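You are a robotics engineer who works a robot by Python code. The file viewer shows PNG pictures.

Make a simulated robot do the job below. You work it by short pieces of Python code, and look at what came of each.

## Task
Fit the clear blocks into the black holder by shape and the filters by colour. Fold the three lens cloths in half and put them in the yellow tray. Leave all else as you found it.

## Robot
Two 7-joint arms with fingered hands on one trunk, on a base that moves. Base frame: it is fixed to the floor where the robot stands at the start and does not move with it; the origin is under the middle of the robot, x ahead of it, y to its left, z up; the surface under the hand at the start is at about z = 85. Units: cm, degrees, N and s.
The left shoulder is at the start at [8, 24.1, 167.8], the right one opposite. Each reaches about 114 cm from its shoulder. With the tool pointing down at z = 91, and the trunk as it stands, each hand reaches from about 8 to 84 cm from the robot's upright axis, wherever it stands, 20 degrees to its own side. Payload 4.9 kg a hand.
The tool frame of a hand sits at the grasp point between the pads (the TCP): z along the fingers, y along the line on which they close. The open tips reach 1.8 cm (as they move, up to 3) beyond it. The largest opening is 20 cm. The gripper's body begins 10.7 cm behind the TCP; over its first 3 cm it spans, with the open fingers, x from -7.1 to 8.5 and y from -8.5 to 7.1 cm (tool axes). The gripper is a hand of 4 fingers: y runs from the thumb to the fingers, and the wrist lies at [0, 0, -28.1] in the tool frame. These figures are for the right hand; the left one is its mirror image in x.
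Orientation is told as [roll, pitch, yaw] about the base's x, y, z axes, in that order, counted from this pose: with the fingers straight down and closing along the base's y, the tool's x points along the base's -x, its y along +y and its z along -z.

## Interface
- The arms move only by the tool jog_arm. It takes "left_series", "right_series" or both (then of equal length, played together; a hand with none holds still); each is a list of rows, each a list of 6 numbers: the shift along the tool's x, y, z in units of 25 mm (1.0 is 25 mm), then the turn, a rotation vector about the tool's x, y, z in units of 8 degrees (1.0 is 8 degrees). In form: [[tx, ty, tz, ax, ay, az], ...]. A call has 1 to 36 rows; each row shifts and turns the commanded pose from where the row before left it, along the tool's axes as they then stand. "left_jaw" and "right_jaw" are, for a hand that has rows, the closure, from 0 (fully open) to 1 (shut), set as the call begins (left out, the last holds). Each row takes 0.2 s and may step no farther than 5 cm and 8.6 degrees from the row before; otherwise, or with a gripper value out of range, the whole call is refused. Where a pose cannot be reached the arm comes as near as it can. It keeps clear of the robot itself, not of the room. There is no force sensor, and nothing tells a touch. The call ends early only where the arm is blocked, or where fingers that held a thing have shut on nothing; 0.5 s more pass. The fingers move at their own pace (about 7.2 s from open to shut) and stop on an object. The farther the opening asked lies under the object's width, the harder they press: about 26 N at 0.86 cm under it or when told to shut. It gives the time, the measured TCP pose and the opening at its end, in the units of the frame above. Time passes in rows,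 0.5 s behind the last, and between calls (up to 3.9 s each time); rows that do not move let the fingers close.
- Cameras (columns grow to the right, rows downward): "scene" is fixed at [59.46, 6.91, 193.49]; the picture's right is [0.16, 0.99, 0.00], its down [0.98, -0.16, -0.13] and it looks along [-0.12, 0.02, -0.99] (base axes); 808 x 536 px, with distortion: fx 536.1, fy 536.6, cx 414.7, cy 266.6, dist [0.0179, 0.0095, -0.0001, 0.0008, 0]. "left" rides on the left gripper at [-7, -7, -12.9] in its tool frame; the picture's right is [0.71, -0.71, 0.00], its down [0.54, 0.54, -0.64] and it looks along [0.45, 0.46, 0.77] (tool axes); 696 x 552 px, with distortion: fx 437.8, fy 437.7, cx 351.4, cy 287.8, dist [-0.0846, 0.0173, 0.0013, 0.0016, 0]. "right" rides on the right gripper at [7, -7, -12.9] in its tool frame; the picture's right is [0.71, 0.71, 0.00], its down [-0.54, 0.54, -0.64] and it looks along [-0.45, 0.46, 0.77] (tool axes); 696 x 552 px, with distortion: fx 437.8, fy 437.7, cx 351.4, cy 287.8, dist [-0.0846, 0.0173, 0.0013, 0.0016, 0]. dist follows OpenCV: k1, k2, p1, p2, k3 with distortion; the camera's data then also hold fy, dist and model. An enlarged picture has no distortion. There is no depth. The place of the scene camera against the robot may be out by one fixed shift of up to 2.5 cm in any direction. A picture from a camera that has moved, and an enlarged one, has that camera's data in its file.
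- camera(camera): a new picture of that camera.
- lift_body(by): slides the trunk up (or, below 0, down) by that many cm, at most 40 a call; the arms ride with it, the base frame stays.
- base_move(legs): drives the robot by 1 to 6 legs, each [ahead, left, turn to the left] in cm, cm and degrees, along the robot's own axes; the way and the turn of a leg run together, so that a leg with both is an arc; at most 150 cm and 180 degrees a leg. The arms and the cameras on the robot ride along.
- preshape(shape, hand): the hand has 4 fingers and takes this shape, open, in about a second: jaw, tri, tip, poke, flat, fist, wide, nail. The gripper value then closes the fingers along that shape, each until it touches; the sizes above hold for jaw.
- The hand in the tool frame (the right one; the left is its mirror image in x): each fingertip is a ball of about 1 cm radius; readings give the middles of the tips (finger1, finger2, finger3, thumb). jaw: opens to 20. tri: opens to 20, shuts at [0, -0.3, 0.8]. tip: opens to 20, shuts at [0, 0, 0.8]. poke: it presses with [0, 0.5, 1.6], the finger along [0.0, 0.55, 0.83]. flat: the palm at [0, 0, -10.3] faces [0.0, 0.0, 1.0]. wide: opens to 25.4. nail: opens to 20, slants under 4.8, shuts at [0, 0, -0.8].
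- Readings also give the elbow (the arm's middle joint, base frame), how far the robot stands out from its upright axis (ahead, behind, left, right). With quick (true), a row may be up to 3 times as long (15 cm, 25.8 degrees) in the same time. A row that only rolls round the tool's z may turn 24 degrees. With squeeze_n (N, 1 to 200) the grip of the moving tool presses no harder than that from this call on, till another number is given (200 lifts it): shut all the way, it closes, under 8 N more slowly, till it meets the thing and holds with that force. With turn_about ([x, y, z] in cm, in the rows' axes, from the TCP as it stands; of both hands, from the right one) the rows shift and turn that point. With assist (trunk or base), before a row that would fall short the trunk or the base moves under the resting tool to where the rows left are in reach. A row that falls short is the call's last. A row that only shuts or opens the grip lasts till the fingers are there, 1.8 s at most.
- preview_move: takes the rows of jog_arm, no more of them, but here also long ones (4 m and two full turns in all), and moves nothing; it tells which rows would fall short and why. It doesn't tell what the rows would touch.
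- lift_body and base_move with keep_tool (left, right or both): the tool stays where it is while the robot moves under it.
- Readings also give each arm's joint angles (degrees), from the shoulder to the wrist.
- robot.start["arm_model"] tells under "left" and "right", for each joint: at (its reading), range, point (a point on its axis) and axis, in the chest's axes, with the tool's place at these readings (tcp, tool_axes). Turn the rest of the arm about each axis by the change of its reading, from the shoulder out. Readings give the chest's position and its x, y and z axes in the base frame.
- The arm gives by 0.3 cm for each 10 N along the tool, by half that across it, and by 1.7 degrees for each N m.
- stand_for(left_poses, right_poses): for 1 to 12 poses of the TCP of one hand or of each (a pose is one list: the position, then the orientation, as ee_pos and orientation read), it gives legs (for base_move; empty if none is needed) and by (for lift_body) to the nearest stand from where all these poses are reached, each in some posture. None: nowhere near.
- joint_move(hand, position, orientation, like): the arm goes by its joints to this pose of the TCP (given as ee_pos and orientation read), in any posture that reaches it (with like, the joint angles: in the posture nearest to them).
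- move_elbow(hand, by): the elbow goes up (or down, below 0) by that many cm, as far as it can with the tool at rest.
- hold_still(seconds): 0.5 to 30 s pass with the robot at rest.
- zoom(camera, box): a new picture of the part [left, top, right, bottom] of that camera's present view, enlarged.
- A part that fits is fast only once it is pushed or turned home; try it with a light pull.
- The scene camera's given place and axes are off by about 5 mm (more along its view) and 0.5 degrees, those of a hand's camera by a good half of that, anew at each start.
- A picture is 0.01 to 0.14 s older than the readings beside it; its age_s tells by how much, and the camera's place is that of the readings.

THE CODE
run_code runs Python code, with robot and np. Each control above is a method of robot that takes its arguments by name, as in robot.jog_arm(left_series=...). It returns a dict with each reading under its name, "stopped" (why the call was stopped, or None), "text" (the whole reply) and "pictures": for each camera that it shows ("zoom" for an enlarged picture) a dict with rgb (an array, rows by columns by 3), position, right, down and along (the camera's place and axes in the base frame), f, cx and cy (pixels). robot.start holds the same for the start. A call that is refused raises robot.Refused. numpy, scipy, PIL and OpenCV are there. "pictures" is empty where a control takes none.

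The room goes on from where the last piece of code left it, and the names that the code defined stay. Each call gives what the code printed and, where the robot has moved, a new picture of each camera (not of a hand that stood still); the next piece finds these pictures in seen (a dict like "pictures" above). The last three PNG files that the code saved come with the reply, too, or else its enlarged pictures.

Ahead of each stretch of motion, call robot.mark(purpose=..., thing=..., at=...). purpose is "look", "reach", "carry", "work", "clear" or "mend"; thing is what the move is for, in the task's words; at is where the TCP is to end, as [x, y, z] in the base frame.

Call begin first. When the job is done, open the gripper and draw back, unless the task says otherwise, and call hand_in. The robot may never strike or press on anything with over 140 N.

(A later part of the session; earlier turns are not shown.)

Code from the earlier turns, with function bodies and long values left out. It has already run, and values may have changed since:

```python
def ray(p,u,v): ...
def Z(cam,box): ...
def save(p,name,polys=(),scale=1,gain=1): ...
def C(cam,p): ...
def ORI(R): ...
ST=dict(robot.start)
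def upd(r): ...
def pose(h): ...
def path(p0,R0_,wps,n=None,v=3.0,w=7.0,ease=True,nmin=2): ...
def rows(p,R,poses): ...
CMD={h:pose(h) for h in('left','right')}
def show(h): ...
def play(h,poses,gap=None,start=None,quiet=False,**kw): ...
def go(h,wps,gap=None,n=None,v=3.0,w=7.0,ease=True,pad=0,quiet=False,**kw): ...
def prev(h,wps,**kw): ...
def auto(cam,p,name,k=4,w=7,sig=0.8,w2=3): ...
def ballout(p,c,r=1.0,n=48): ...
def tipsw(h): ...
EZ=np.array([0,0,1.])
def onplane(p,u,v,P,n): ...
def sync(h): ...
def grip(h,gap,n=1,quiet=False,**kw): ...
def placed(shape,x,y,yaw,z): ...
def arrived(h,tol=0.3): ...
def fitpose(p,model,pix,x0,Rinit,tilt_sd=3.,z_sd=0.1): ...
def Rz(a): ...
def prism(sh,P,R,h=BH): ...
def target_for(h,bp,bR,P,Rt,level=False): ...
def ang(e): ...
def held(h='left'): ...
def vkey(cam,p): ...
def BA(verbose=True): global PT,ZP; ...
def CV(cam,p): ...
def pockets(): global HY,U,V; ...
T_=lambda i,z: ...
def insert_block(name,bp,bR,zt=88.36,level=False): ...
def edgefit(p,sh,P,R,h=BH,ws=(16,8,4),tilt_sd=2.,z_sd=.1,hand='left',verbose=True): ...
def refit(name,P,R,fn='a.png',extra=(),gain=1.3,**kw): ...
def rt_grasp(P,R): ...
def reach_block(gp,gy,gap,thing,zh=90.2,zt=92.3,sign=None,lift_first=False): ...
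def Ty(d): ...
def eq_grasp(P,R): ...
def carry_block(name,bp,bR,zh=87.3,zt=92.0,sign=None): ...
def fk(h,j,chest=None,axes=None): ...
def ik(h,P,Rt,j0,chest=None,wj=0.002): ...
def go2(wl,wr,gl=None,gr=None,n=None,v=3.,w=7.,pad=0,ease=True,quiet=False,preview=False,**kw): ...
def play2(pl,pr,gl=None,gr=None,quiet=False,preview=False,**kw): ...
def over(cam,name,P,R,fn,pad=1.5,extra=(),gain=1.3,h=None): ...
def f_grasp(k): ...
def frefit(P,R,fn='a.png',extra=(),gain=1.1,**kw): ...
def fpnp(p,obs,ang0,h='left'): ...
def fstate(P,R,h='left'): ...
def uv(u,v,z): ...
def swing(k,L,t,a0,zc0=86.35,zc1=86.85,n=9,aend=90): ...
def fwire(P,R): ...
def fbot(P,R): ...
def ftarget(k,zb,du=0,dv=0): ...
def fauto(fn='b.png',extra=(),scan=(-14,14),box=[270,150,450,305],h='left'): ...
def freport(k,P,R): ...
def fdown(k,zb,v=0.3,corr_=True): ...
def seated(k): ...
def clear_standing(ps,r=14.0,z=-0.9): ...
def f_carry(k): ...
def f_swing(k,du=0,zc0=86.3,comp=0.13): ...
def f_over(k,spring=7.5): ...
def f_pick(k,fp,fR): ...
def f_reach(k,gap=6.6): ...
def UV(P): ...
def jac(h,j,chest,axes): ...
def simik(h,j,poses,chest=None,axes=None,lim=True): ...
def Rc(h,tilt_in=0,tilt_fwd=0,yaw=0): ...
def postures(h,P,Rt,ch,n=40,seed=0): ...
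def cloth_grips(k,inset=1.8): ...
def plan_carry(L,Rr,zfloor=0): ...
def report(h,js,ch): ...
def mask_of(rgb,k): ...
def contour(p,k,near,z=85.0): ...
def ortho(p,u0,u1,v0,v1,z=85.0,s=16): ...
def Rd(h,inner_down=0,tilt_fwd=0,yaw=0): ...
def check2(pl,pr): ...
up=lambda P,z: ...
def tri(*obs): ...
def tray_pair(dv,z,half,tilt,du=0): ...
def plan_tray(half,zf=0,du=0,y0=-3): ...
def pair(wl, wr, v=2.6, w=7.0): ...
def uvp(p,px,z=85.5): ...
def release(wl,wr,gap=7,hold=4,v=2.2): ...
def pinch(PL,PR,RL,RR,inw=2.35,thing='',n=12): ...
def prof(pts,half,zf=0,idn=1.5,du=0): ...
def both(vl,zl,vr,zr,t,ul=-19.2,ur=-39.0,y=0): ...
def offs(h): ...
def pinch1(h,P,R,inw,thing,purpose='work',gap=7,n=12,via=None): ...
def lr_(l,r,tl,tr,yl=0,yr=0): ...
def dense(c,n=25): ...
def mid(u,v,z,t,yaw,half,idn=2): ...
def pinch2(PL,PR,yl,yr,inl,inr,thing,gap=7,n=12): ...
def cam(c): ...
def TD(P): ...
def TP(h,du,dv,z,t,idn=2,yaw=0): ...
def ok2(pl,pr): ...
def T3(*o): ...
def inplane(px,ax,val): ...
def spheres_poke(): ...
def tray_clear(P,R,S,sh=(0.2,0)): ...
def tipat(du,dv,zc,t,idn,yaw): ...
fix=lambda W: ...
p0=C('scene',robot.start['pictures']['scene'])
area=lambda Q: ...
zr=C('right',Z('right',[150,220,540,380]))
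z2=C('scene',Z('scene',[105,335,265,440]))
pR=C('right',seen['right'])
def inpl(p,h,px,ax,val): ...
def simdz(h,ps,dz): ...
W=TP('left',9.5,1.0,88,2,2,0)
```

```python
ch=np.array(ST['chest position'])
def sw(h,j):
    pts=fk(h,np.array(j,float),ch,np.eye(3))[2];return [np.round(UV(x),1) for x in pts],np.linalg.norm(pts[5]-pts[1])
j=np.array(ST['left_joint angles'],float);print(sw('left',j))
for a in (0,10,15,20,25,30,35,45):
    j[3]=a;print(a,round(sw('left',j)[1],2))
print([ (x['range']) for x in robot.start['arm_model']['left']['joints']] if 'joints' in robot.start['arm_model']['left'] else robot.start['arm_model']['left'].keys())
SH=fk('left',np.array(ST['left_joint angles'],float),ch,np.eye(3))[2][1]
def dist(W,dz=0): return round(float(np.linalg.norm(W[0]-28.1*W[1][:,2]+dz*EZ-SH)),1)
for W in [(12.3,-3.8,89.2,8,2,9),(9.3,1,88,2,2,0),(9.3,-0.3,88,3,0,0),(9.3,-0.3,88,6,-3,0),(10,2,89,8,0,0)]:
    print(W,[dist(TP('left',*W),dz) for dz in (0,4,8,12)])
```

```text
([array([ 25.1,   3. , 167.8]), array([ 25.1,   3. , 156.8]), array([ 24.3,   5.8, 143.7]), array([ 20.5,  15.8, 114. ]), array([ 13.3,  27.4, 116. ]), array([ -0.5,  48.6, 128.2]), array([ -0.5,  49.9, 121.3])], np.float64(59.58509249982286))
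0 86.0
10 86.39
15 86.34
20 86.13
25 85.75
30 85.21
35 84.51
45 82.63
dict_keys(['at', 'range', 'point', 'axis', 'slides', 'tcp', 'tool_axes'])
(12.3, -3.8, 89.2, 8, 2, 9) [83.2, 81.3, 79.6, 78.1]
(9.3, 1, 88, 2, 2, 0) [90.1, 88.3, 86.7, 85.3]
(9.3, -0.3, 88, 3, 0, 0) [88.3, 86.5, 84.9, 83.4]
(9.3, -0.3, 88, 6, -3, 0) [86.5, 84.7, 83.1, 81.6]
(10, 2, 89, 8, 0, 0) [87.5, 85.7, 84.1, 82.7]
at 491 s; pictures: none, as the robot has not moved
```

```python
wl=[(uv(-8,61,102.5),Rd('left',1,11,3)),TP('left',12.5,-2.5,102.5,10,0,0)]
wr=[(uv(-29,59,102),Rd('right',2,11,3)),TP('right',-4.8,-2.5,102,9,1,0)]
pl,pr=pair(wl,wr,v=1.6);check2(pl,pr);print(len(pl))
if ok2(pl,pr):
    robot.mark(purpose='mend',thing='white lens cloth',at=[float(x) for x in wr[-1][0]-8*EZ])
    r=play2(pl,pr,gl=5,gr=5)
    if not r['stopped'] and ST['left_finger_gap']<12.5:
        r=upd(robot.lift_body(by=-8));
        for h in('left','right'): CMD[h]=(CMD[h][0]-8*EZ,CMD[h][1]);show(h)
        print(ST['chest position'])
```

```text
left j3 -17..-16 j4min 66 j6min -107 j7 -12..-0 elbowU 10..20 elbow r min 26 zmin 114 wristU min -17
right j3 16..23 j4min 105 j6min -109 j7 -66..-47 elbowU -25..-22 elbow r min 26 zmin 112 wristU min -34
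16
left t 495.0 pos [62.18, -28.84, 102.66] ori [6.8, 7.3, -141.1] gap 4.95 | cmd [ 62.09 -28.61 102.5 ] [   7.11    7.05 -141.12] 
  j [-37.9, 38.6, -16.4, 67.1, 2.8, -97.5, 0.3] elbow [31.7, 4.2, 124.3] tips [[-3.45, 0.03, 0.83], [0.04, 3.53, 0.81], [3.37, 0.02, 0.79], [-0.03, -3.41, 0.77]] stopped None
right t 495.0 pos [60.05, -45.78, 101.88] ori [5.6, -7.0, -52.1] gap 4.95 | cmd [ 60.11 -45.8  102.  ] [  5.69  -7.05 -51.99] 
  j [4.1, 12.7, 22.5, 106.7, -3.0, -109.3, -65.8] elbow [21.4, -26.5, 114.0] tips [[3.44, 0.05, 0.75], [0.05, 3.41, 0.7], [-3.34, 0.04, 0.88], [0.01, -3.48, 0.76]] stopped None
left t 496.6 pos [62.12, -28.76, 94.76] ori [7.1, 6.9, -141.1] gap 4.95 | cmd [ 62.09 -28.61  94.5 ] [   7.11    7.05 -141.12] 
  j [-37.8, 38.3, -16.1, 67.6, 3.0, -97.4, 0.1] elbow [31.7, 4.4, 116.2] tips [[-3.45, 0.03, 0.83], [0.04, 3.53, 0.81], [3.37, 0.02, 0.79], [-0.03, -3.41, 0.77]] stopped None
right t 496.6 pos [60.09, -45.78, 94.0] ori [5.6, -7.1, -52.1] gap 4.95 | cmd [ 60.11 -45.8   94.  ] [  5.69  -7.05 -51.99] 
  j [3.7, 12.8, 22.9, 106.6, -3.1, -109.3, -65.9] elbow [21.5, -26.5, 106.1] tips [[3.44, 0.05, 0.75], [0.05, 3.41, 0.7], [-3.34, 0.04, 0.88], [0.01, -3.48, 0.76]] stopped None
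[0.55, -0.27, 148.84]
at 497 s; pictures: scene, right, left
```

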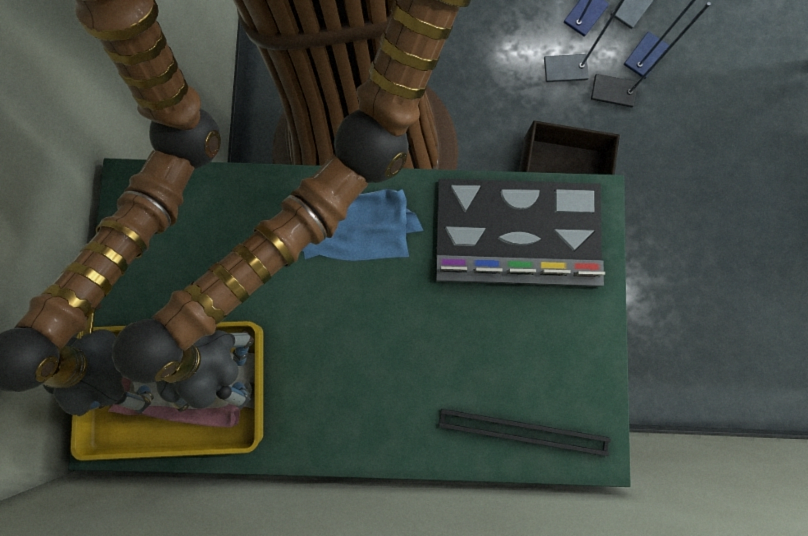

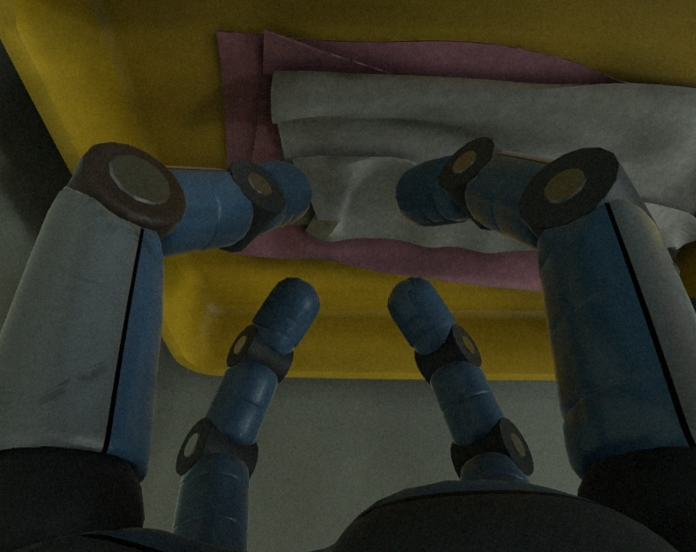

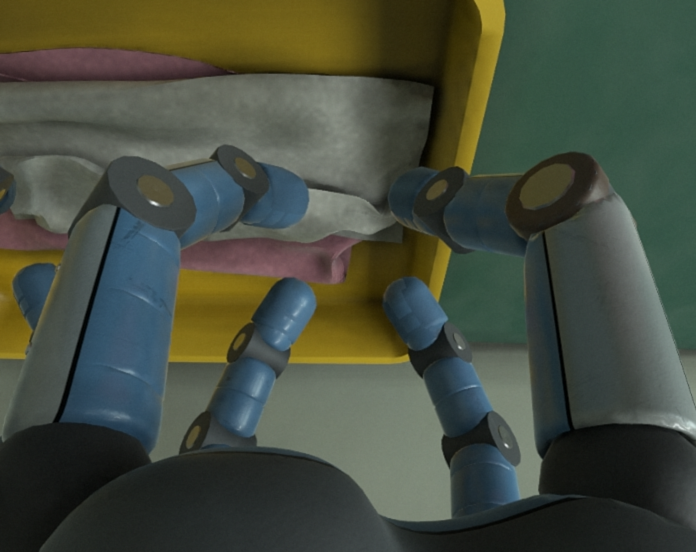

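```python
zl=C('left',Z('left',[0,50,220,260]));save(zl,'zl.png',gain=1.4)
zl2=C('left',Z('left',[250,60,470,270]));save(zl2,'zl2.png',gain=1.4)
zr=C('right',Z('right',[230,50,470,260]));save(zr,'zr.png',gain=2.5)
print(offs('left'),offs('right'))
```

```text
[ 0.03 -0.15  0.26] [-0.02  0.02  0.  ]
at 497 s; pictures: zl.png, zl2.png, zr.png
```

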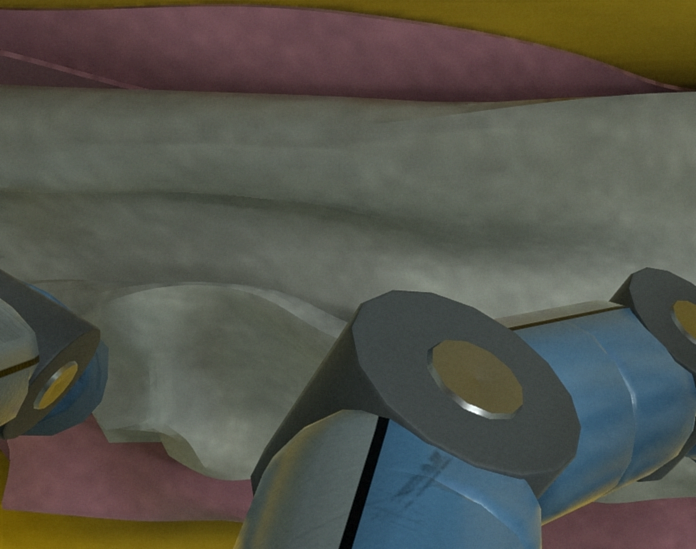

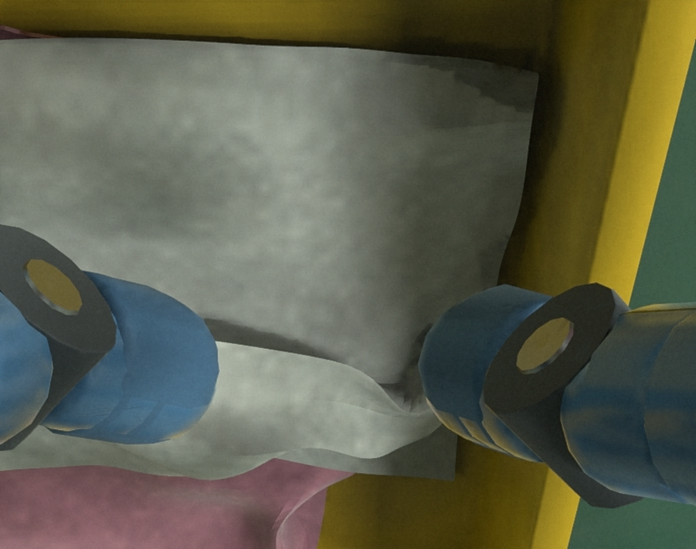

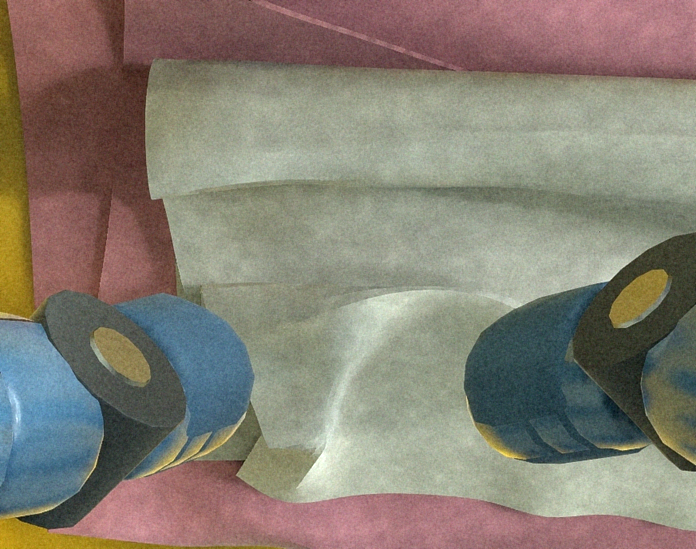

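```python
def T3(*o):
    X,e=tri(*o);return TD(X).tolist(),round(float(X[2]),2),round(float(np.abs(e).max()),1)
print('ridge top R',T3((zr,430,288),(zl,205,284)),T3((zr,430,288),(z2,255,199)),T3((zl,205,284),(z2,255,199)))
print('ridge end R',T3((zr,202,286),(z2,135,212)))
print('TR',T3((zr,238,477),(zl,108,441)),T3((zr,238,477),(z2,148,350)))
print('nub',T3((zr,322,452),(zl,165,432)),T3((zr,322,452),(z2,178,290)))
print('crease R',T3((zr,150,197),(z2,111,146)))
print('L notch',T3((zl2,283,452),(z2,634,291)),'L strip',T3((zl2,372,457),(z2,705,324)),'L ridge',T3((zl2,350,368),(z2,684,255)), 'dip',T3((zl2,410,410),(z2,712,276)))
print('BL',TD(uvp(zl2,(455,479),85.7)),'crL',TD(uvp(zl2,(538,73),86.5)))
```

```text
ridge top R ([-3.7, -2.3], 86.21, 1.1) ([-3.6, -2.6], 86.49, 3.5) ([-3.4, -2.6], 86.71, 4.8)
ridge end R ([-8.1, -2.4], 86.35, 3.0)
TR ([-7.6, 1.5], 87.15, 8.3) ([-7.8, 2.9], 85.84, 0.4)
nub ([-5.8, 0.8], 87.35, 0.1) ([-5.8, 0.5], 87.71, 0.6)
crease R ([-8.5, -4.9], 87.59, 0.1)
L notch ([11.6, 1.2], 88.53, 3.2) L strip ([13.6, 2.7], 86.97, 6.6) L ridge ([13.0, 0.1], 87.13, 3.0) dip ([14.3, 0.9], 87.63, 1.1)
BL [15.7  4.8] crL [16.2 -5.8]
at 497 s; pictures: none, as the robot has not moved
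```

```python
w0=TP('right',-5.3,-0.2,89.6,1,1,0);w1=TP('right',-5.3,-0.1,87.6,0,1,0);w2=TP('right',-8.3,1.2,87.6,0,1,0);w3=TP('right',-8.3,1.2,88.3,0,1,0)
l0=TP('left',10.0,0.3,92.5,5,0,0)
ps1=path(*CMD['right'],[w0,w1],v=1.4);ps2=path(*w1,[w2],v=.8);ps3=path(*w2,[w3],v=.6)
pr=ps1+ps2+ps3
pl=[CMD['left']]*len(ps1)+path(*CMD['left'],[l0],n=len(ps2)+len(ps3))
print(len(pl),len(pr));check2(pl,pr)
if ok2(pl,pr):
    robot.mark(purpose='mend',thing='white lens cloth',at=[float(x) for x in w3[0]])
    r=play2(pl,pr)
    z=C('scene',Z('scene',[60,300,290,470]));save(z,'z.png',gain=1.4)
```

```text
18 18
left j3 -16..-14 j4min 46 j6min -96 j7 -2..-0 elbowU 6..10 elbow r min 32 zmin 117 wristU min -19
right j3 22..23 j4min 84 j6min -109 j7 -70..-66 elbowU -23..-22 elbow r min 35 zmin 107 wristU min -37
left t 501.0 pos [64.64, -31.55, 92.78] ori [3.8, 3.8, -141.3] gap 4.95 | cmd [ 64.59 -31.42  92.5 ] [   3.54    3.53 -141.45] 
  j [-40.0, 47.2, -14.2, 48.9, 6.6, -91.1, -1.1] elbow [34.6, 0.6, 121.4] tips [[-3.45, 0.03, 0.83], [0.04, 3.53, 0.81], [3.37, 0.02, 0.79], [-0.03, -3.41, 0.77]] stopped None
right t 501.0 pos [63.35, -49.59, 88.18] ori [-0.7, -0.7, -51.6] gap 4.93 | cmd [ 63.39 -49.7   88.3 ] [ -0.71  -0.71 -51.56] 
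  j [8.4, 21.6, 21.6, 86.7, -9.1, -106.1, -69.5] elbow [27.7, -28.4, 108.7] tips [[3.61, 0.02, 0.83], [-0.05, 3.49, 0.9], [-3.34, 0.04, 0.88], [0.01, -3.48, 0.76]] stopped None
at 501 s; pictures: scene, right, left, z.png
```

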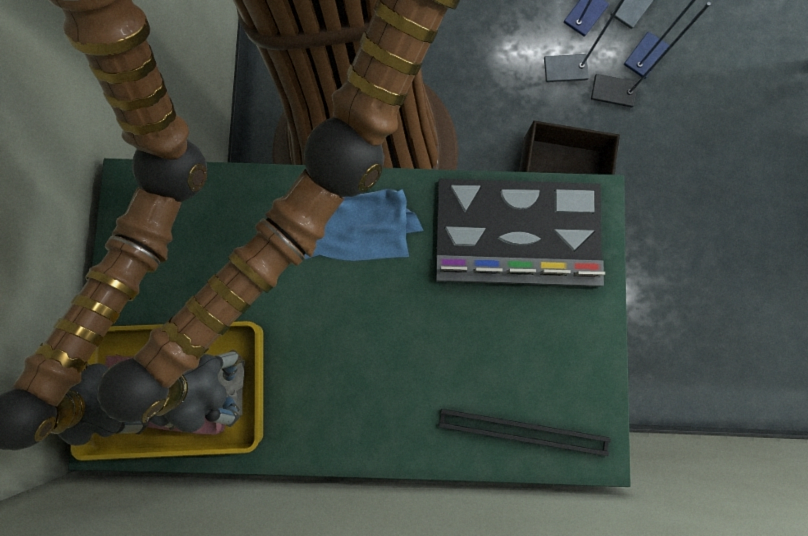

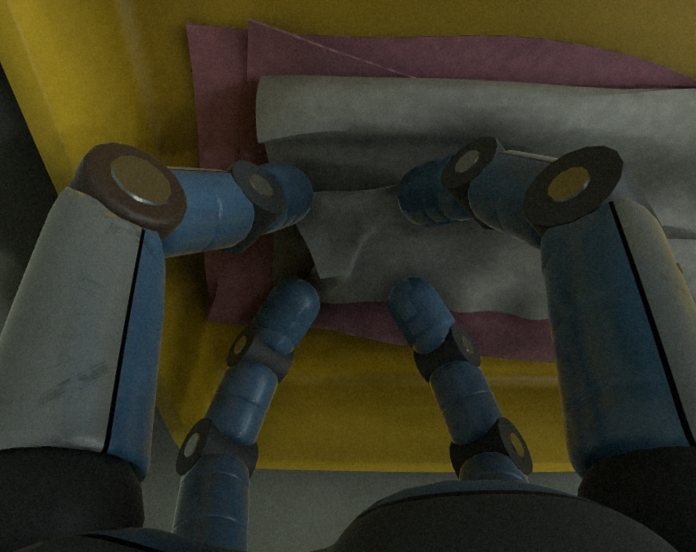

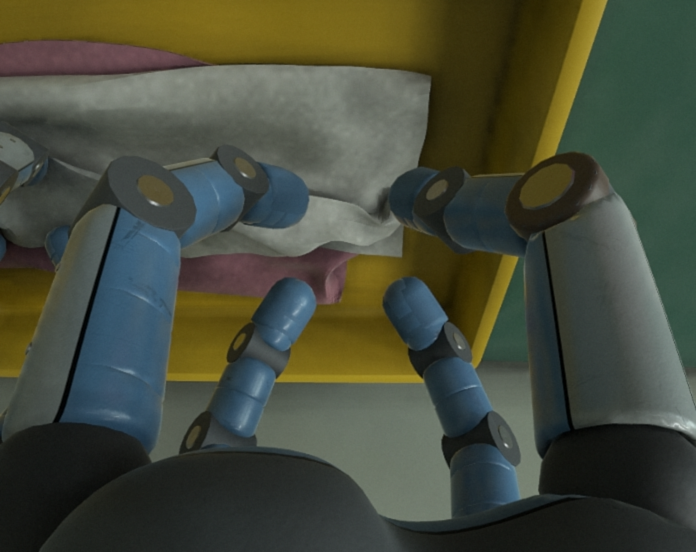

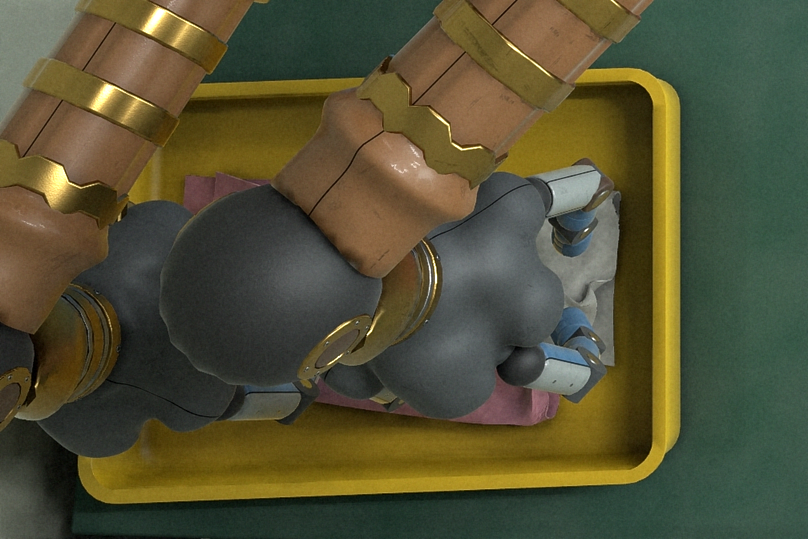

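```python
pL=C('left',seen['left']);pR=C('right',seen['right'])
print('BL',T3((z,614,366),(pL,403,256)),'crL',T3((z,620,192),(pL,431,75)),'dip',T3((z,581,298),(pL,386,222)))
for px in [(335,241),(362,247),(395,232),(340,203),(300,255)]: print(px,[TD(uvp(pL,px,zz)).tolist() for zz in (86.3,87.2,88)])
for px in [(348,274),(320,277),(296,222),(320,303),(275,285)]: print(px,[TD(uvp(pR,px,zz)).tolist() for zz in (86,87.4)])
ch=np.array(ST['chest position']);SH=fk('left',np.array(ST['left_joint angles'],float),ch,np.eye(3))[2][1]
for W in [(10,0.3,92.5,5,0,0),(9.5,1.8,88,3,0,0),(9.5,1.8,88,6,0,0),(9.5,1.8,88,5,-2,0),(9.5,1.8,88,8,-2,0),(10,3.5,89,10,0,0)]:print(W,dist(TP('left',*W)))
zl=C('left',Z('left',[250,130,470,300]));save(zl,'zl.png',gain=1.4)
zr=C('right',Z('right',[230,140,470,340]));save(zr,'zr.png',gain=2.7)
```

```text
BL ([13.0, 6.0], 85.57, 1.1) crL ([13.3, -4.5], 85.75, 0.5) dip ([11.6, 1.7], 87.94, 0.2)
(335, 241) [[9.1, 4.2], [9.1, 3.5], [9.1, 2.8]]
(362, 247) [[10.6, 4.7], [10.5, 3.9], [10.5, 3.2]]
(395, 232) [[12.3, 3.6], [12.2, 2.9], [12.1, 2.3]]
(340, 203) [[9.4, 1.7], [9.4, 1.1], [9.4, 0.6]]
(300, 255) [[7.0, 5.3], [7.2, 4.5], [7.3, 3.8]]
(348, 274) [[-8.6, 3.0], [-8.6, 1.9]]
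(320, 277) [[-9.8, 3.2], [-9.7, 2.1]]
(296, 222) [[-10.7, 0.4], [-10.4, -0.4]]
(320, 303) [[-9.9, 4.7], [-9.7, 3.5]]
(275, 285) [[-11.9, 3.7], [-11.5, 2.5]]
(10, 0.3, 92.5, 5, 0, 0) 82.3
(9.5, 1.8, 88, 3, 0, 0) 86.0
(9.5, 1.8, 88, 6, 0, 0) 85.0
(9.5, 1.8, 88, 5, -2, 0) 84.8
(9.5, 1.8, 88, 8, -2, 0) 83.8
(10, 3.5, 89, 10, 0, 0) 84.2
at 501 s; pictures: zl.png, zr.png
```

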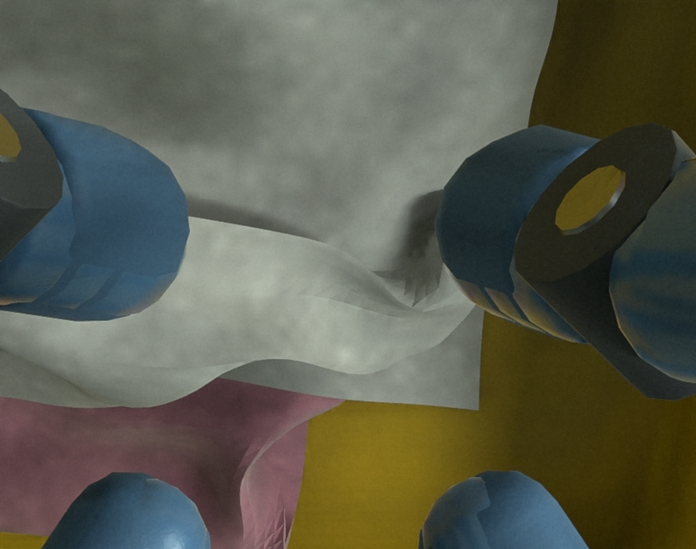

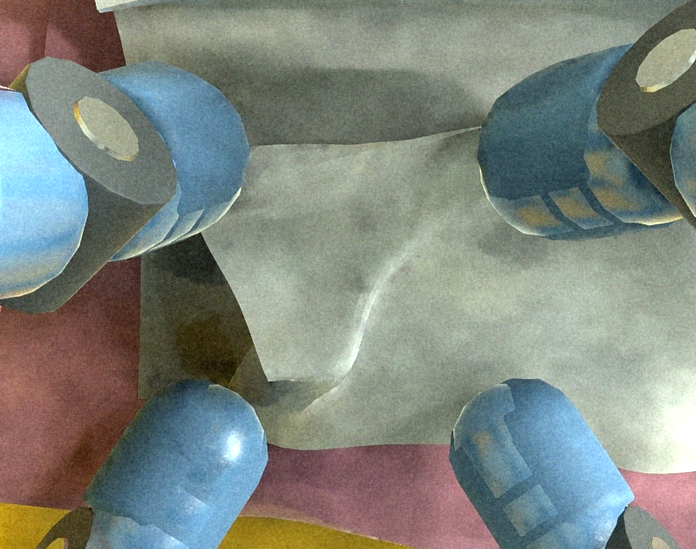

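```python
oL=np.array([0.05,-0.13,0.27]);oR=np.array([0,0.05,-0.1])
def TPo(h,*a):
    p,R=TP(h,*a);return (p-(oL if h=='left' else oR),R)
l1=TPo('left',10.3,1.7,90.3,6,-1,0);l2=TPo('left',10.3,1.8,88.4,6,-1,0);r2=TPo('right',-8.6,1.4,88.05,0,1,0)
pl=path(*CMD['left'],[l1,l2],v=1.2);pr=path(*CMD['right'],[r2],n=len(pl))
if ok2(pl,pr):
    robot.mark(purpose='mend',thing='white lens cloth',at=[float(x) for x in l2[0]])
    r=play2(pl,pr)
    if not r['stopped']:
        pl=[l2]*11;pr=[r2]*11
        r=play2(pl,pr,gl=0,gr=0,squeeze_n=18)
        wl=[TPo('left',10.3,0.6,91.6,8,0,0)];wr=[TPo('right',-8.6,0.2,91.4,4,1,0)]
        pl,pr=pair(wl,wr,v=1.0);r=play2(pl,pr)
    z=C('scene',Z('scene',[60,300,290,470]));save(z,'z.png',gain=1.4)
```

```text
left t 502.5 pos [66.14, -31.37, 88.39] ori [4.7, 3.6, -141.3] gap 4.95 | cmd [ 66.06 -31.16  88.13] [   4.95    3.53 -141.46] 
  j [-40.1, 49.1, -13.9, 39.2, 7.0, -82.3, -2.3] elbow [35.2, 0.0, 122.6] tips [[-3.45, 0.03, 0.83], [0.04, 3.53, 0.81], [3.37, 0.02, 0.79], [-0.03, -3.41, 0.77]] stopped None
right t 502.5 pos [63.48, -49.96, 88.07] ori [-0.7, -0.7, -51.6] gap 4.95 | cmd [ 63.55 -50.07  88.15] [ -0.71  -0.71 -51.56] 
  j [8.8, 21.9, 21.6, 86.1, -9.2, -105.7, -69.8] elbow [27.9, -28.6, 108.8] tips [[3.61, 0.02, 0.83], [-0.05, 3.49, 0.9], [-3.34, 0.04, 0.88], [0.01, -3.48, 0.76]] stopped None
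left t 507.1 pos [66.2, -31.34, 88.48] ori [4.7, 3.6, -141.2] gap 0.0 | cmd [ 66.06 -31.16  88.13] [   4.95    3.53 -141.46] 
  j [-40.1, 49.1, -13.9, 39.1, 7.0, -82.3, -2.4] elbow [35.2, 0.0, 122.6] tips [[-1.31, -0.21, 1.22], [-0.01, 0.74, 1.16], [1.06, -0.04, 1.38], [0.07, -0.77, 1.19]] stopped None
right t 507.1 pos [63.48, -49.99, 88.09] ori [-0.7, -0.7, -51.6] gap 0.18 | cmd [ 63.55 -50.07  88.15] [ -0.71  -0.71 -51.56] 
  j [8.8, 22.0, 21.6, 85.9, -9.2, -105.7, -69.9] elbow [27.9, -28.6, 108.8] tips [[1.35, -0.05, 0.82], [0.1, 1.22, 0.97], [-1.28, 0.02, 0.9], [0.0, -1.12, 0.85]] stopped None
left t 508.8 pos [64.94, -31.19, 91.61] ori [5.7, 5.8, -141.1] gap 0.0 | cmd [ 64.87 -31.02  91.33] [   5.68    5.65 -141.28] 
  j [-39.6, 45.2, -15.1, 51.0, 4.8, -89.0, -0.4] elbow [33.9, 1.4, 120.2] tips [[-1.27, -0.27, 1.15], [0.03, 0.64, 1.16], [1.06, -0.04, 1.38], [0.07, -0.77, 1.19]] stopped None
right t 508.8 pos [62.31, -49.81, 91.42] ori [2.0, -3.4, -51.7] gap 0.18 | cmd [ 62.36 -49.93  91.5 ] [  2.13  -3.53 -51.66] 
  j [8.3, 19.3, 22.0, 94.5, -6.9, -108.2, -70.2] elbow [26.0, -28.2, 107.9] tips [[1.35, -0.05, 0.82], [0.1, 1.22, 0.97], [-1.28, 0.02, 0.9], [0.0, -1.12, 0.85]] stopped None
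at 509 s; pictures: scene, right, left, z.png
```

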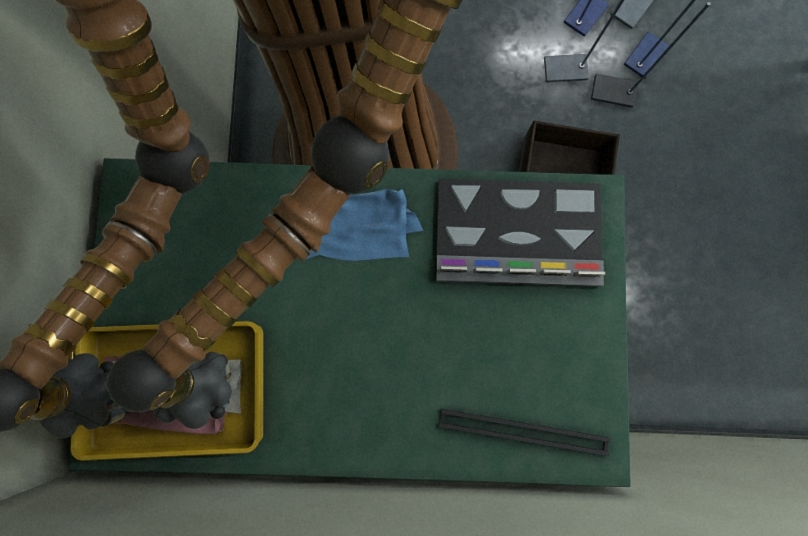

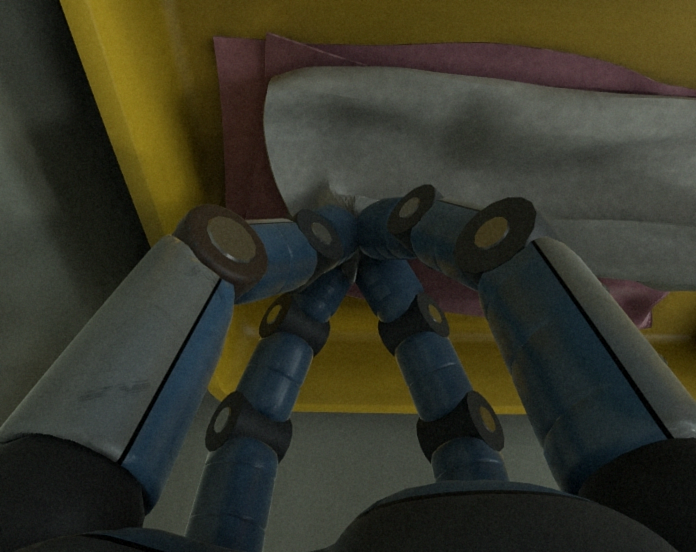

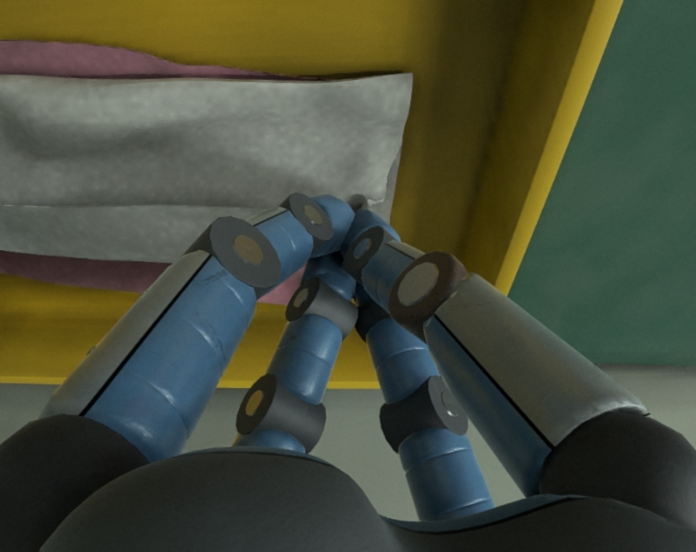

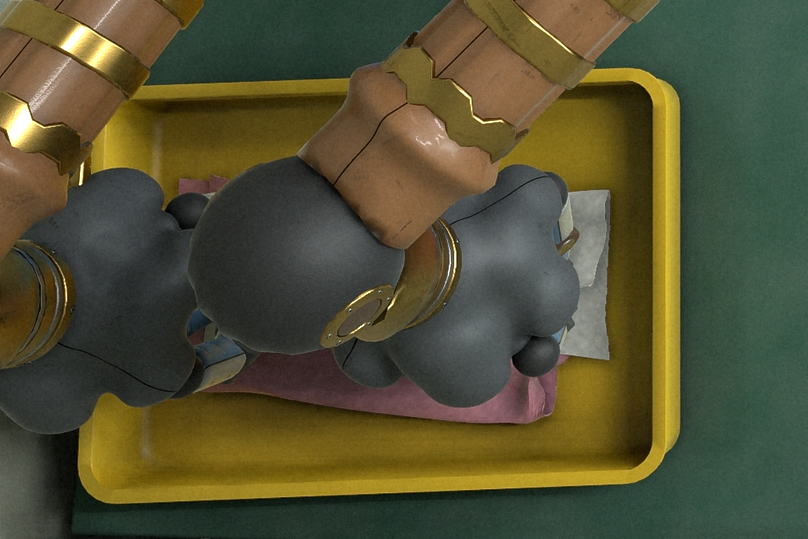

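```python
zl=C('left',Z('left',[250,120,470,330]));save(zl,'zl.png',gain=1.5)
zr=C('right',Z('right',[520,120,696,340]));save(zr,'zr.png',gain=2.7)
z2=C('scene',Z('scene',[190,345,270,425]));save(z2,'z.png',gain=1.5)
```

```text
at 509 s; pictures: zl.png, zr.png, z.png
```

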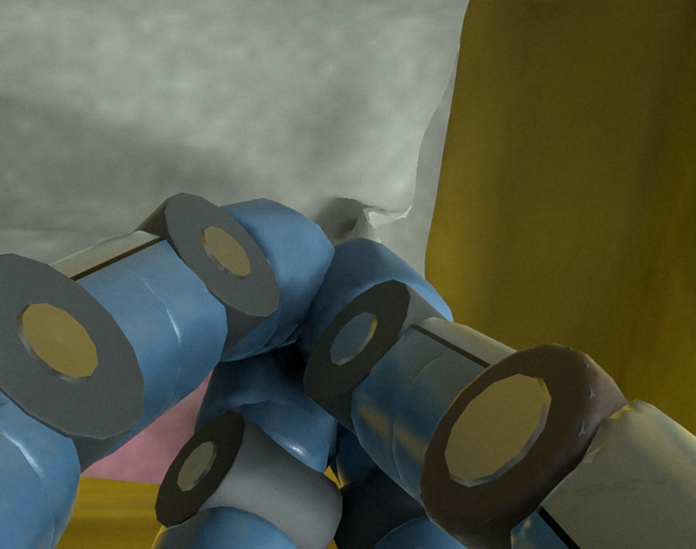

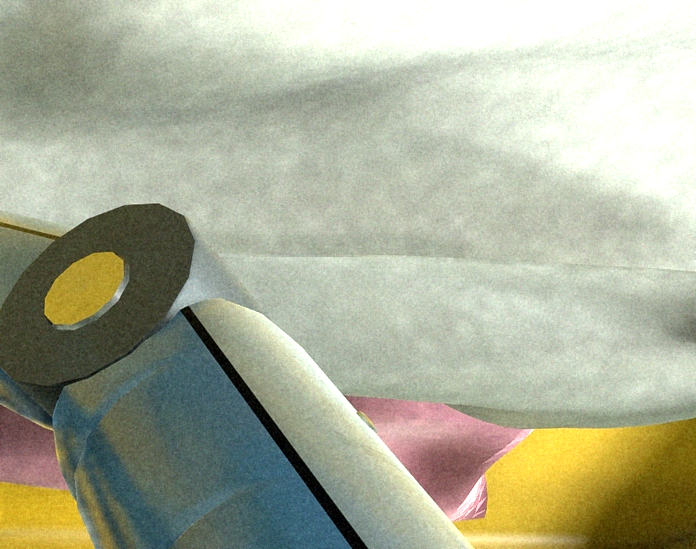

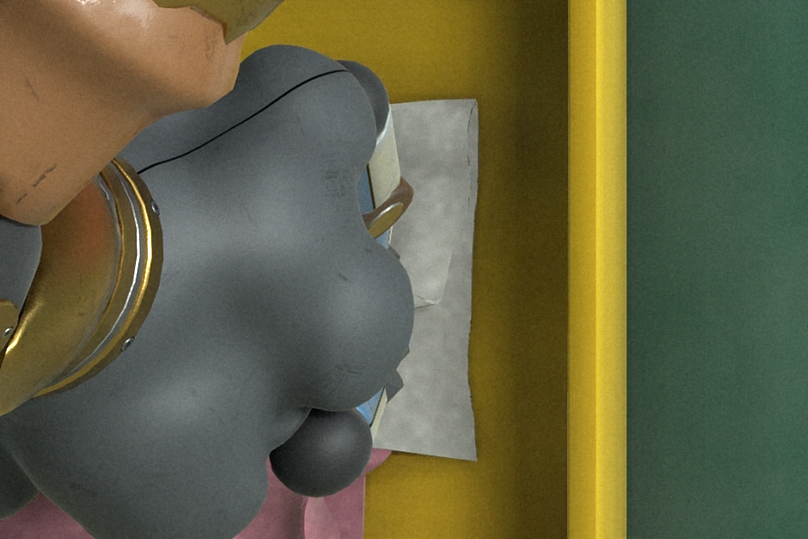

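```python
print(T3((zl,408,213),(z2,436,303)),TD(uvp(z2,(476,460),85.5)),TD(uvp(z2,(477,99),85.7)))
robot.mark(purpose='mend',thing='white lens cloth',at=[float(x) for x in TPo('left',9.8,1.0,90.8,6,-1,0)[0]])
ps=path(*CMD['left'],[TPo('left',9.8,0.6,91.2,6,-1,0)],n=11)
r=play('left',ps,gap=6)
zl=C('left',Z('left',[250,120,470,330]));save(zl,'zl.png',gain=1.5)
z2=C('scene',Z('scene',[190,345,270,425]));save(z2,'z.png',gain=1.5)
```

```text
([11.8, 1.1], 86.62, 2.4) [12.6  5.7] [12.6 -4.6]
left t 511.3 pos [64.87, -31.6, 91.22] ori [5.1, 3.6, -141.6] gap 6.12 | cmd [ 64.81 -31.52  90.93] [   4.95    3.53 -141.46] 
  j [-39.8, 46.4, -14.2, 48.2, 6.6, -88.2, -1.6] elbow [34.3, 0.9, 120.9] tips [[-4.05, 0.02, 0.82], [0.01, 3.98, 0.84], [4.03, -0.02, 0.82], [0.03, -4.02, 0.81]] stopped None
at 512 s; pictures: scene, left, zl.png, z.png
```

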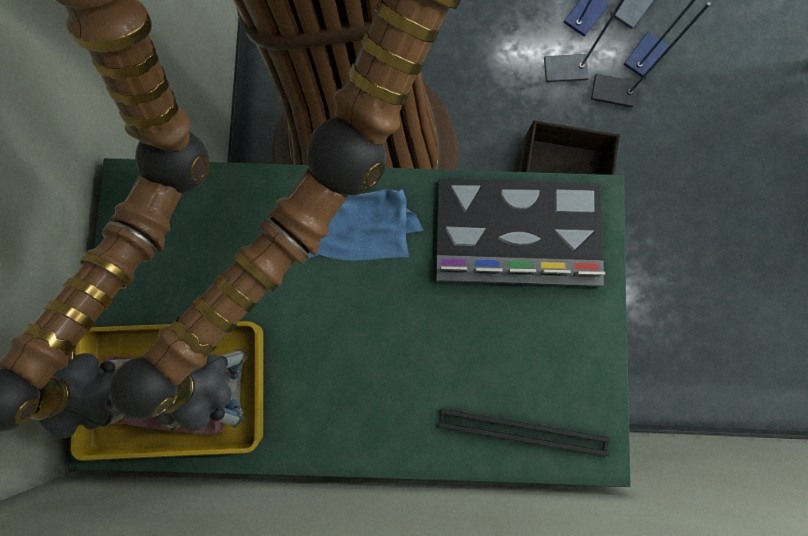

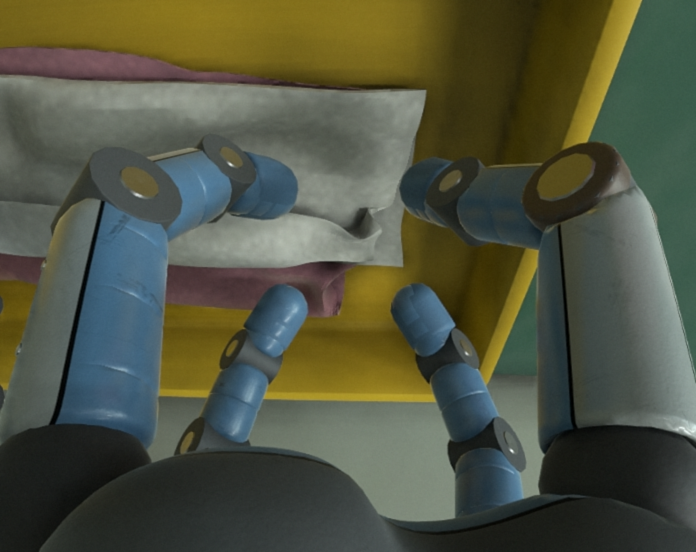

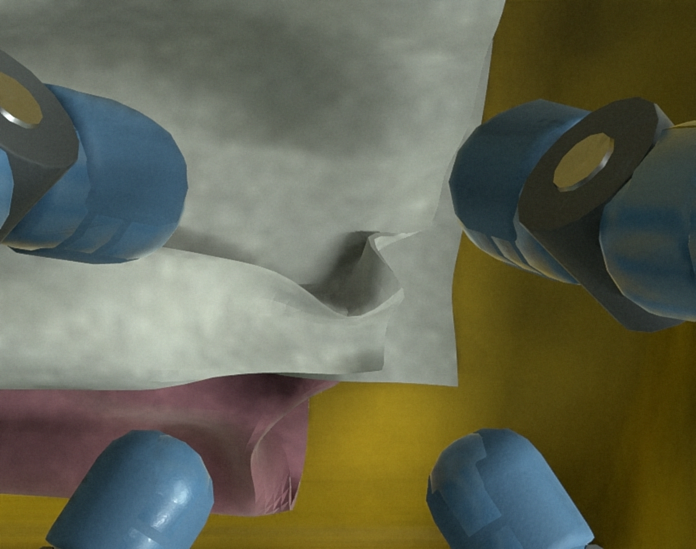

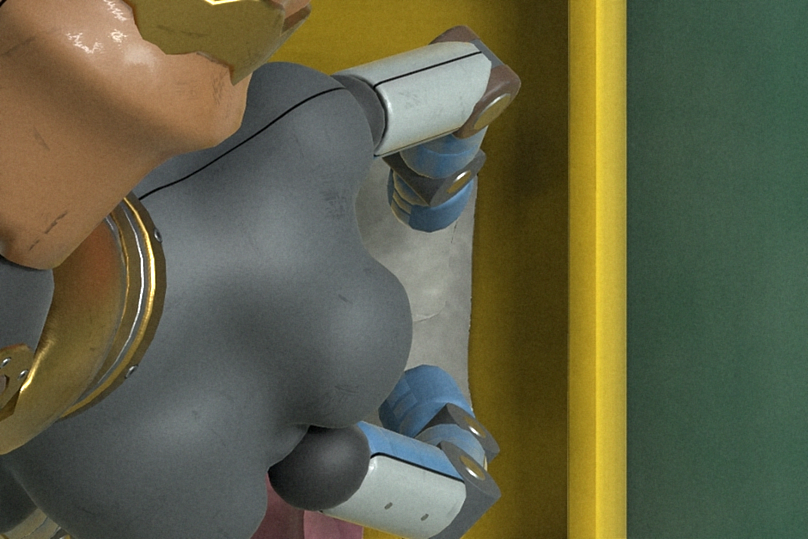

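```python
for px in [(375,235),(400,295),(350,312),(383,370),(457,385),(270,268),(170,250)]: print(px,[TD(uvp(zl,px,zz)).tolist() for zz in (85.8,86.7,87.6)])
l1=TPo('left',9.9,1.6,89.8,5,-1.5,0);l2=TPo('left',9.9,1.7,88.0,4.5,-1.5,0);print(dist(l2))
ps=path(*CMD['left'],[l1,l2],v=.8)
t=robot.preview_move(left_series=rows(*CMD['left'],ps).tolist())['text'];print(t[:200])
if 'every row is in reach' in t:
    robot.mark(purpose='mend',thing='white lens cloth',at=[float(x) for x in l2[0]])
    r=play('left',ps,gap=4.6)
    zl=C('left',Z('left',[250,140,470,350]));save(zl,'zl.png',gain=1.5)
```

```text
(375, 235) [[10.8, 1.6], [10.7, 0.9], [10.7, 0.3]]
(400, 295) [[11.3, 3.0], [11.2, 2.3], [11.2, 1.6]]
(350, 312) [[10.3, 3.5], [10.3, 2.7], [10.3, 2.0]]
(383, 370) [[11.0, 5.1], [11.0, 4.2], [10.9, 3.4]]
(457, 385) [[12.6, 5.5], [12.5, 4.6], [12.4, 3.8]]
(270, 268) [[8.8, 2.4], [8.8, 1.7], [8.9, 1.0]]
(170, 250) [[6.9, 2.0], [7.0, 1.3], [7.2, 0.6]]
84.8
every row is in reach
left fingertips at the last pose, as now bent (base frame): [[62.9, -34.2, 87.1], [68.5, -34.8, 87.5], [69.2, -29.2, 87.4], [63.6, -28.6, 86.9]]
left t 514.1 pos [66.06, -31.71, 87.98] ori [4.0, 2.3, -141.6] gap 4.58 | cmd [ 65.92 -31.55  87.73] [   4.24    2.12 -141.54] 
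  j [-40.6, 50.8, -13.3, 35.3, 8.1, -80.9, -3.3] elbow [35.6, -0.7, 123.7] tips [[-3.21, 0.0, 0.76], [0.0, 3.19, 0.73], [3.21, 0.09, 0.75], [-0.08, -3.27, 0.78]] stopped None
at 514 s; pictures: scene, left, zl.png
```

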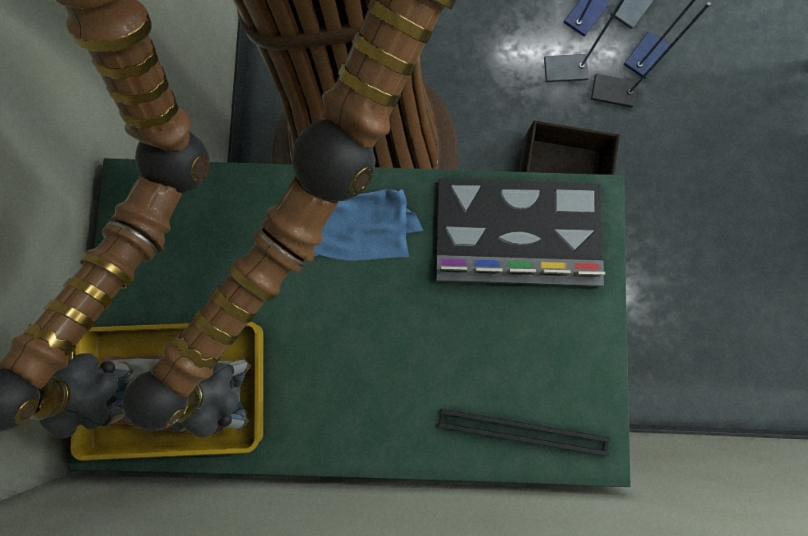

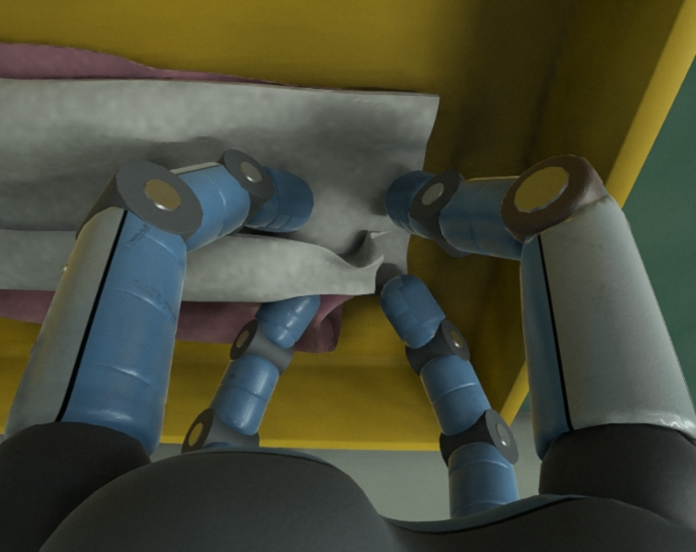

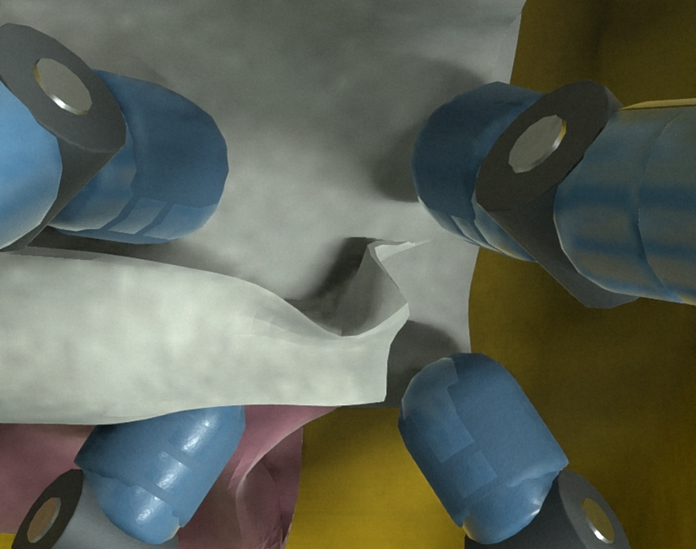

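```python
p_,R_=CMD['left']
ps=[(p_,R_)]*7+[(p_+EZ*k,R_) for k in (.1,.2,.25,.25)]
r=play('left',ps,gap=0,squeeze_n=18)
ps=path(*CMD['left'],[TPo('left',9.9,0.6,91.5,7,0,0)],v=1.0);r=play('left',ps)
z2=C('scene',Z('scene',[190,345,270,425]));save(z2,'z.png',gain=1.5)
```

```text
left t 518.5 pos [66.01, -31.64, 88.2] ori [4.1, 2.4, -141.6] gap 0.0 | cmd [ 65.92 -31.55  87.98] [   4.24    2.12 -141.54] 
  j [-40.4, 50.4, -13.3, 36.4, 8.0, -81.6, -3.3] elbow [35.5, -0.5, 123.4] tips [[-1.16, -0.02, 1.16], [-0.09, 1.49, 1.14], [1.12, 0.16, 1.15], [0.0, -0.82, 0.94]] stopped None
left t 520.2 pos [64.91, -31.53, 91.51] ori [5.2, 4.9, -141.2] gap 0.0 | cmd [ 64.82 -31.42  91.23] [   4.96    4.94 -141.35] 
  j [-39.9, 46.2, -14.6, 48.9, 5.6, -88.7, -0.7] elbow [34.2, 0.9, 120.8] tips [[-1.16, -0.02, 1.16], [-0.09, 1.49, 1.14], [1.12, 0.16, 1.15], [0.0, -0.82, 0.94]] stopped None
at 520 s; pictures: scene, left, z.png
```

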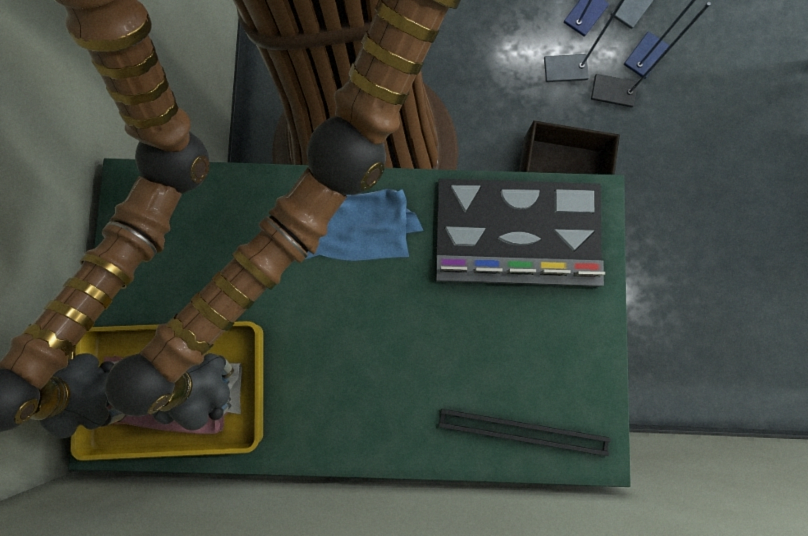

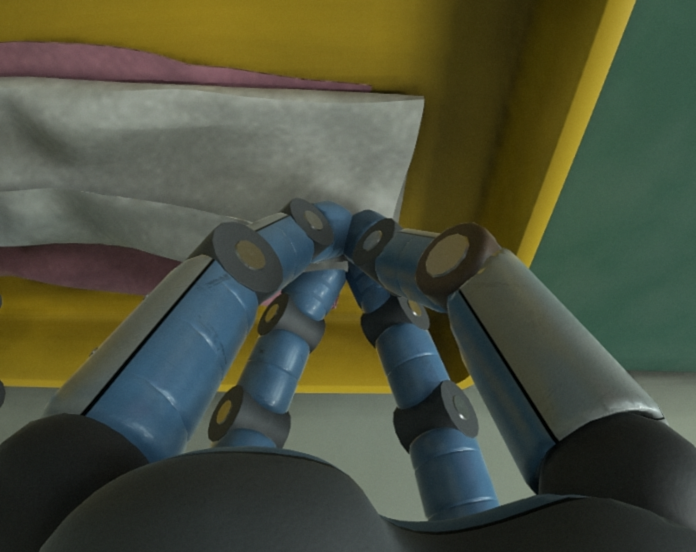

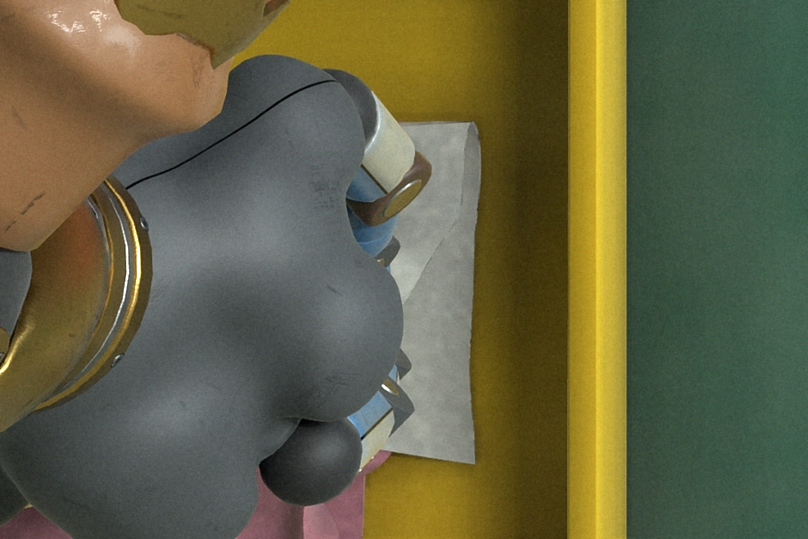

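```python
WL=[(10.4,-2.2,95.5,10,0,0),(10.8,-5.5,98.2,13,1,0),(10.9,-9,96.8,13,1,0),(11.0,-11.0,94.3,12,1,0)]
WR=[(-8.6,-3.0,95.3,9,1,0),(-8.6,-6.6,98.0,13,1,0),(-8.5,-10.2,96.6,13,1,0),(-8.4,-12.3,94.1,12,1,0)]
wl=[TPo('left',*w) for w in WL];wr=[TPo('right',*w) for w in WR]
print([round(float(np.linalg.norm(a[0]-b[0])),2) for a,b in zip(wl,wr)])
pl,pr=pair(wl,wr,v=1.3);check2(pl,pr)
if ok2(pl,pr):
    robot.mark(purpose='mend',thing='white lens cloth',at=[float(x) for x in wl[-1][0]])
    r=play2(pl,pr)
    z=C('scene',Z('scene',[20,280,290,480]));save(z,'z.png',gain=1.4)
```

```text
[19.19, 19.6, 19.61, 19.61]
left j3 -19..-15 j4min 48 j6min -103 j7 -1..6 elbowU 7..11 elbow r min 28 zmin 112 wristU min -20
right j3 22..25 j4min 95 j6min -113 j7 -71..-70 elbowU -24..-23 elbow r min 30 zmin 104 wristU min -38
left t 528.1 pos [53.48, -29.07, 94.34] ori [8.0, 9.1, -140.8] gap 0.0 | cmd [ 53.42 -29.    94.03] [   7.86    9.15 -140.83] 
  j [-41.0, 30.4, -18.7, 80.4, -0.6, -102.4, 6.0] elbow [26.7, 6.1, 112.3] tips [[-1.16, -0.02, 1.16], [-0.09, 1.49, 1.14], [1.19, -0.02, 1.22], [0.0, -0.82, 0.94]] stopped None
right t 528.1 pos [49.91, -48.17, 94.16] ori [8.0, -9.2, -52.5] gap 0.15 | cmd [ 49.97 -48.31  94.2 ] [  7.86  -9.15 -52.3 ] 
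  j [8.3, 0.9, 24.5, 120.0, 4.3, -109.4, -69.1] elbow [12.3, -26.4, 104.2] tips [[1.35, -0.05, 0.82], [0.1, 1.22, 0.97], [-1.28, 0.02, 0.9], [-0.03, -1.16, 0.74]] stopped None
at 528 s; pictures: scene, right, left, z.png
```

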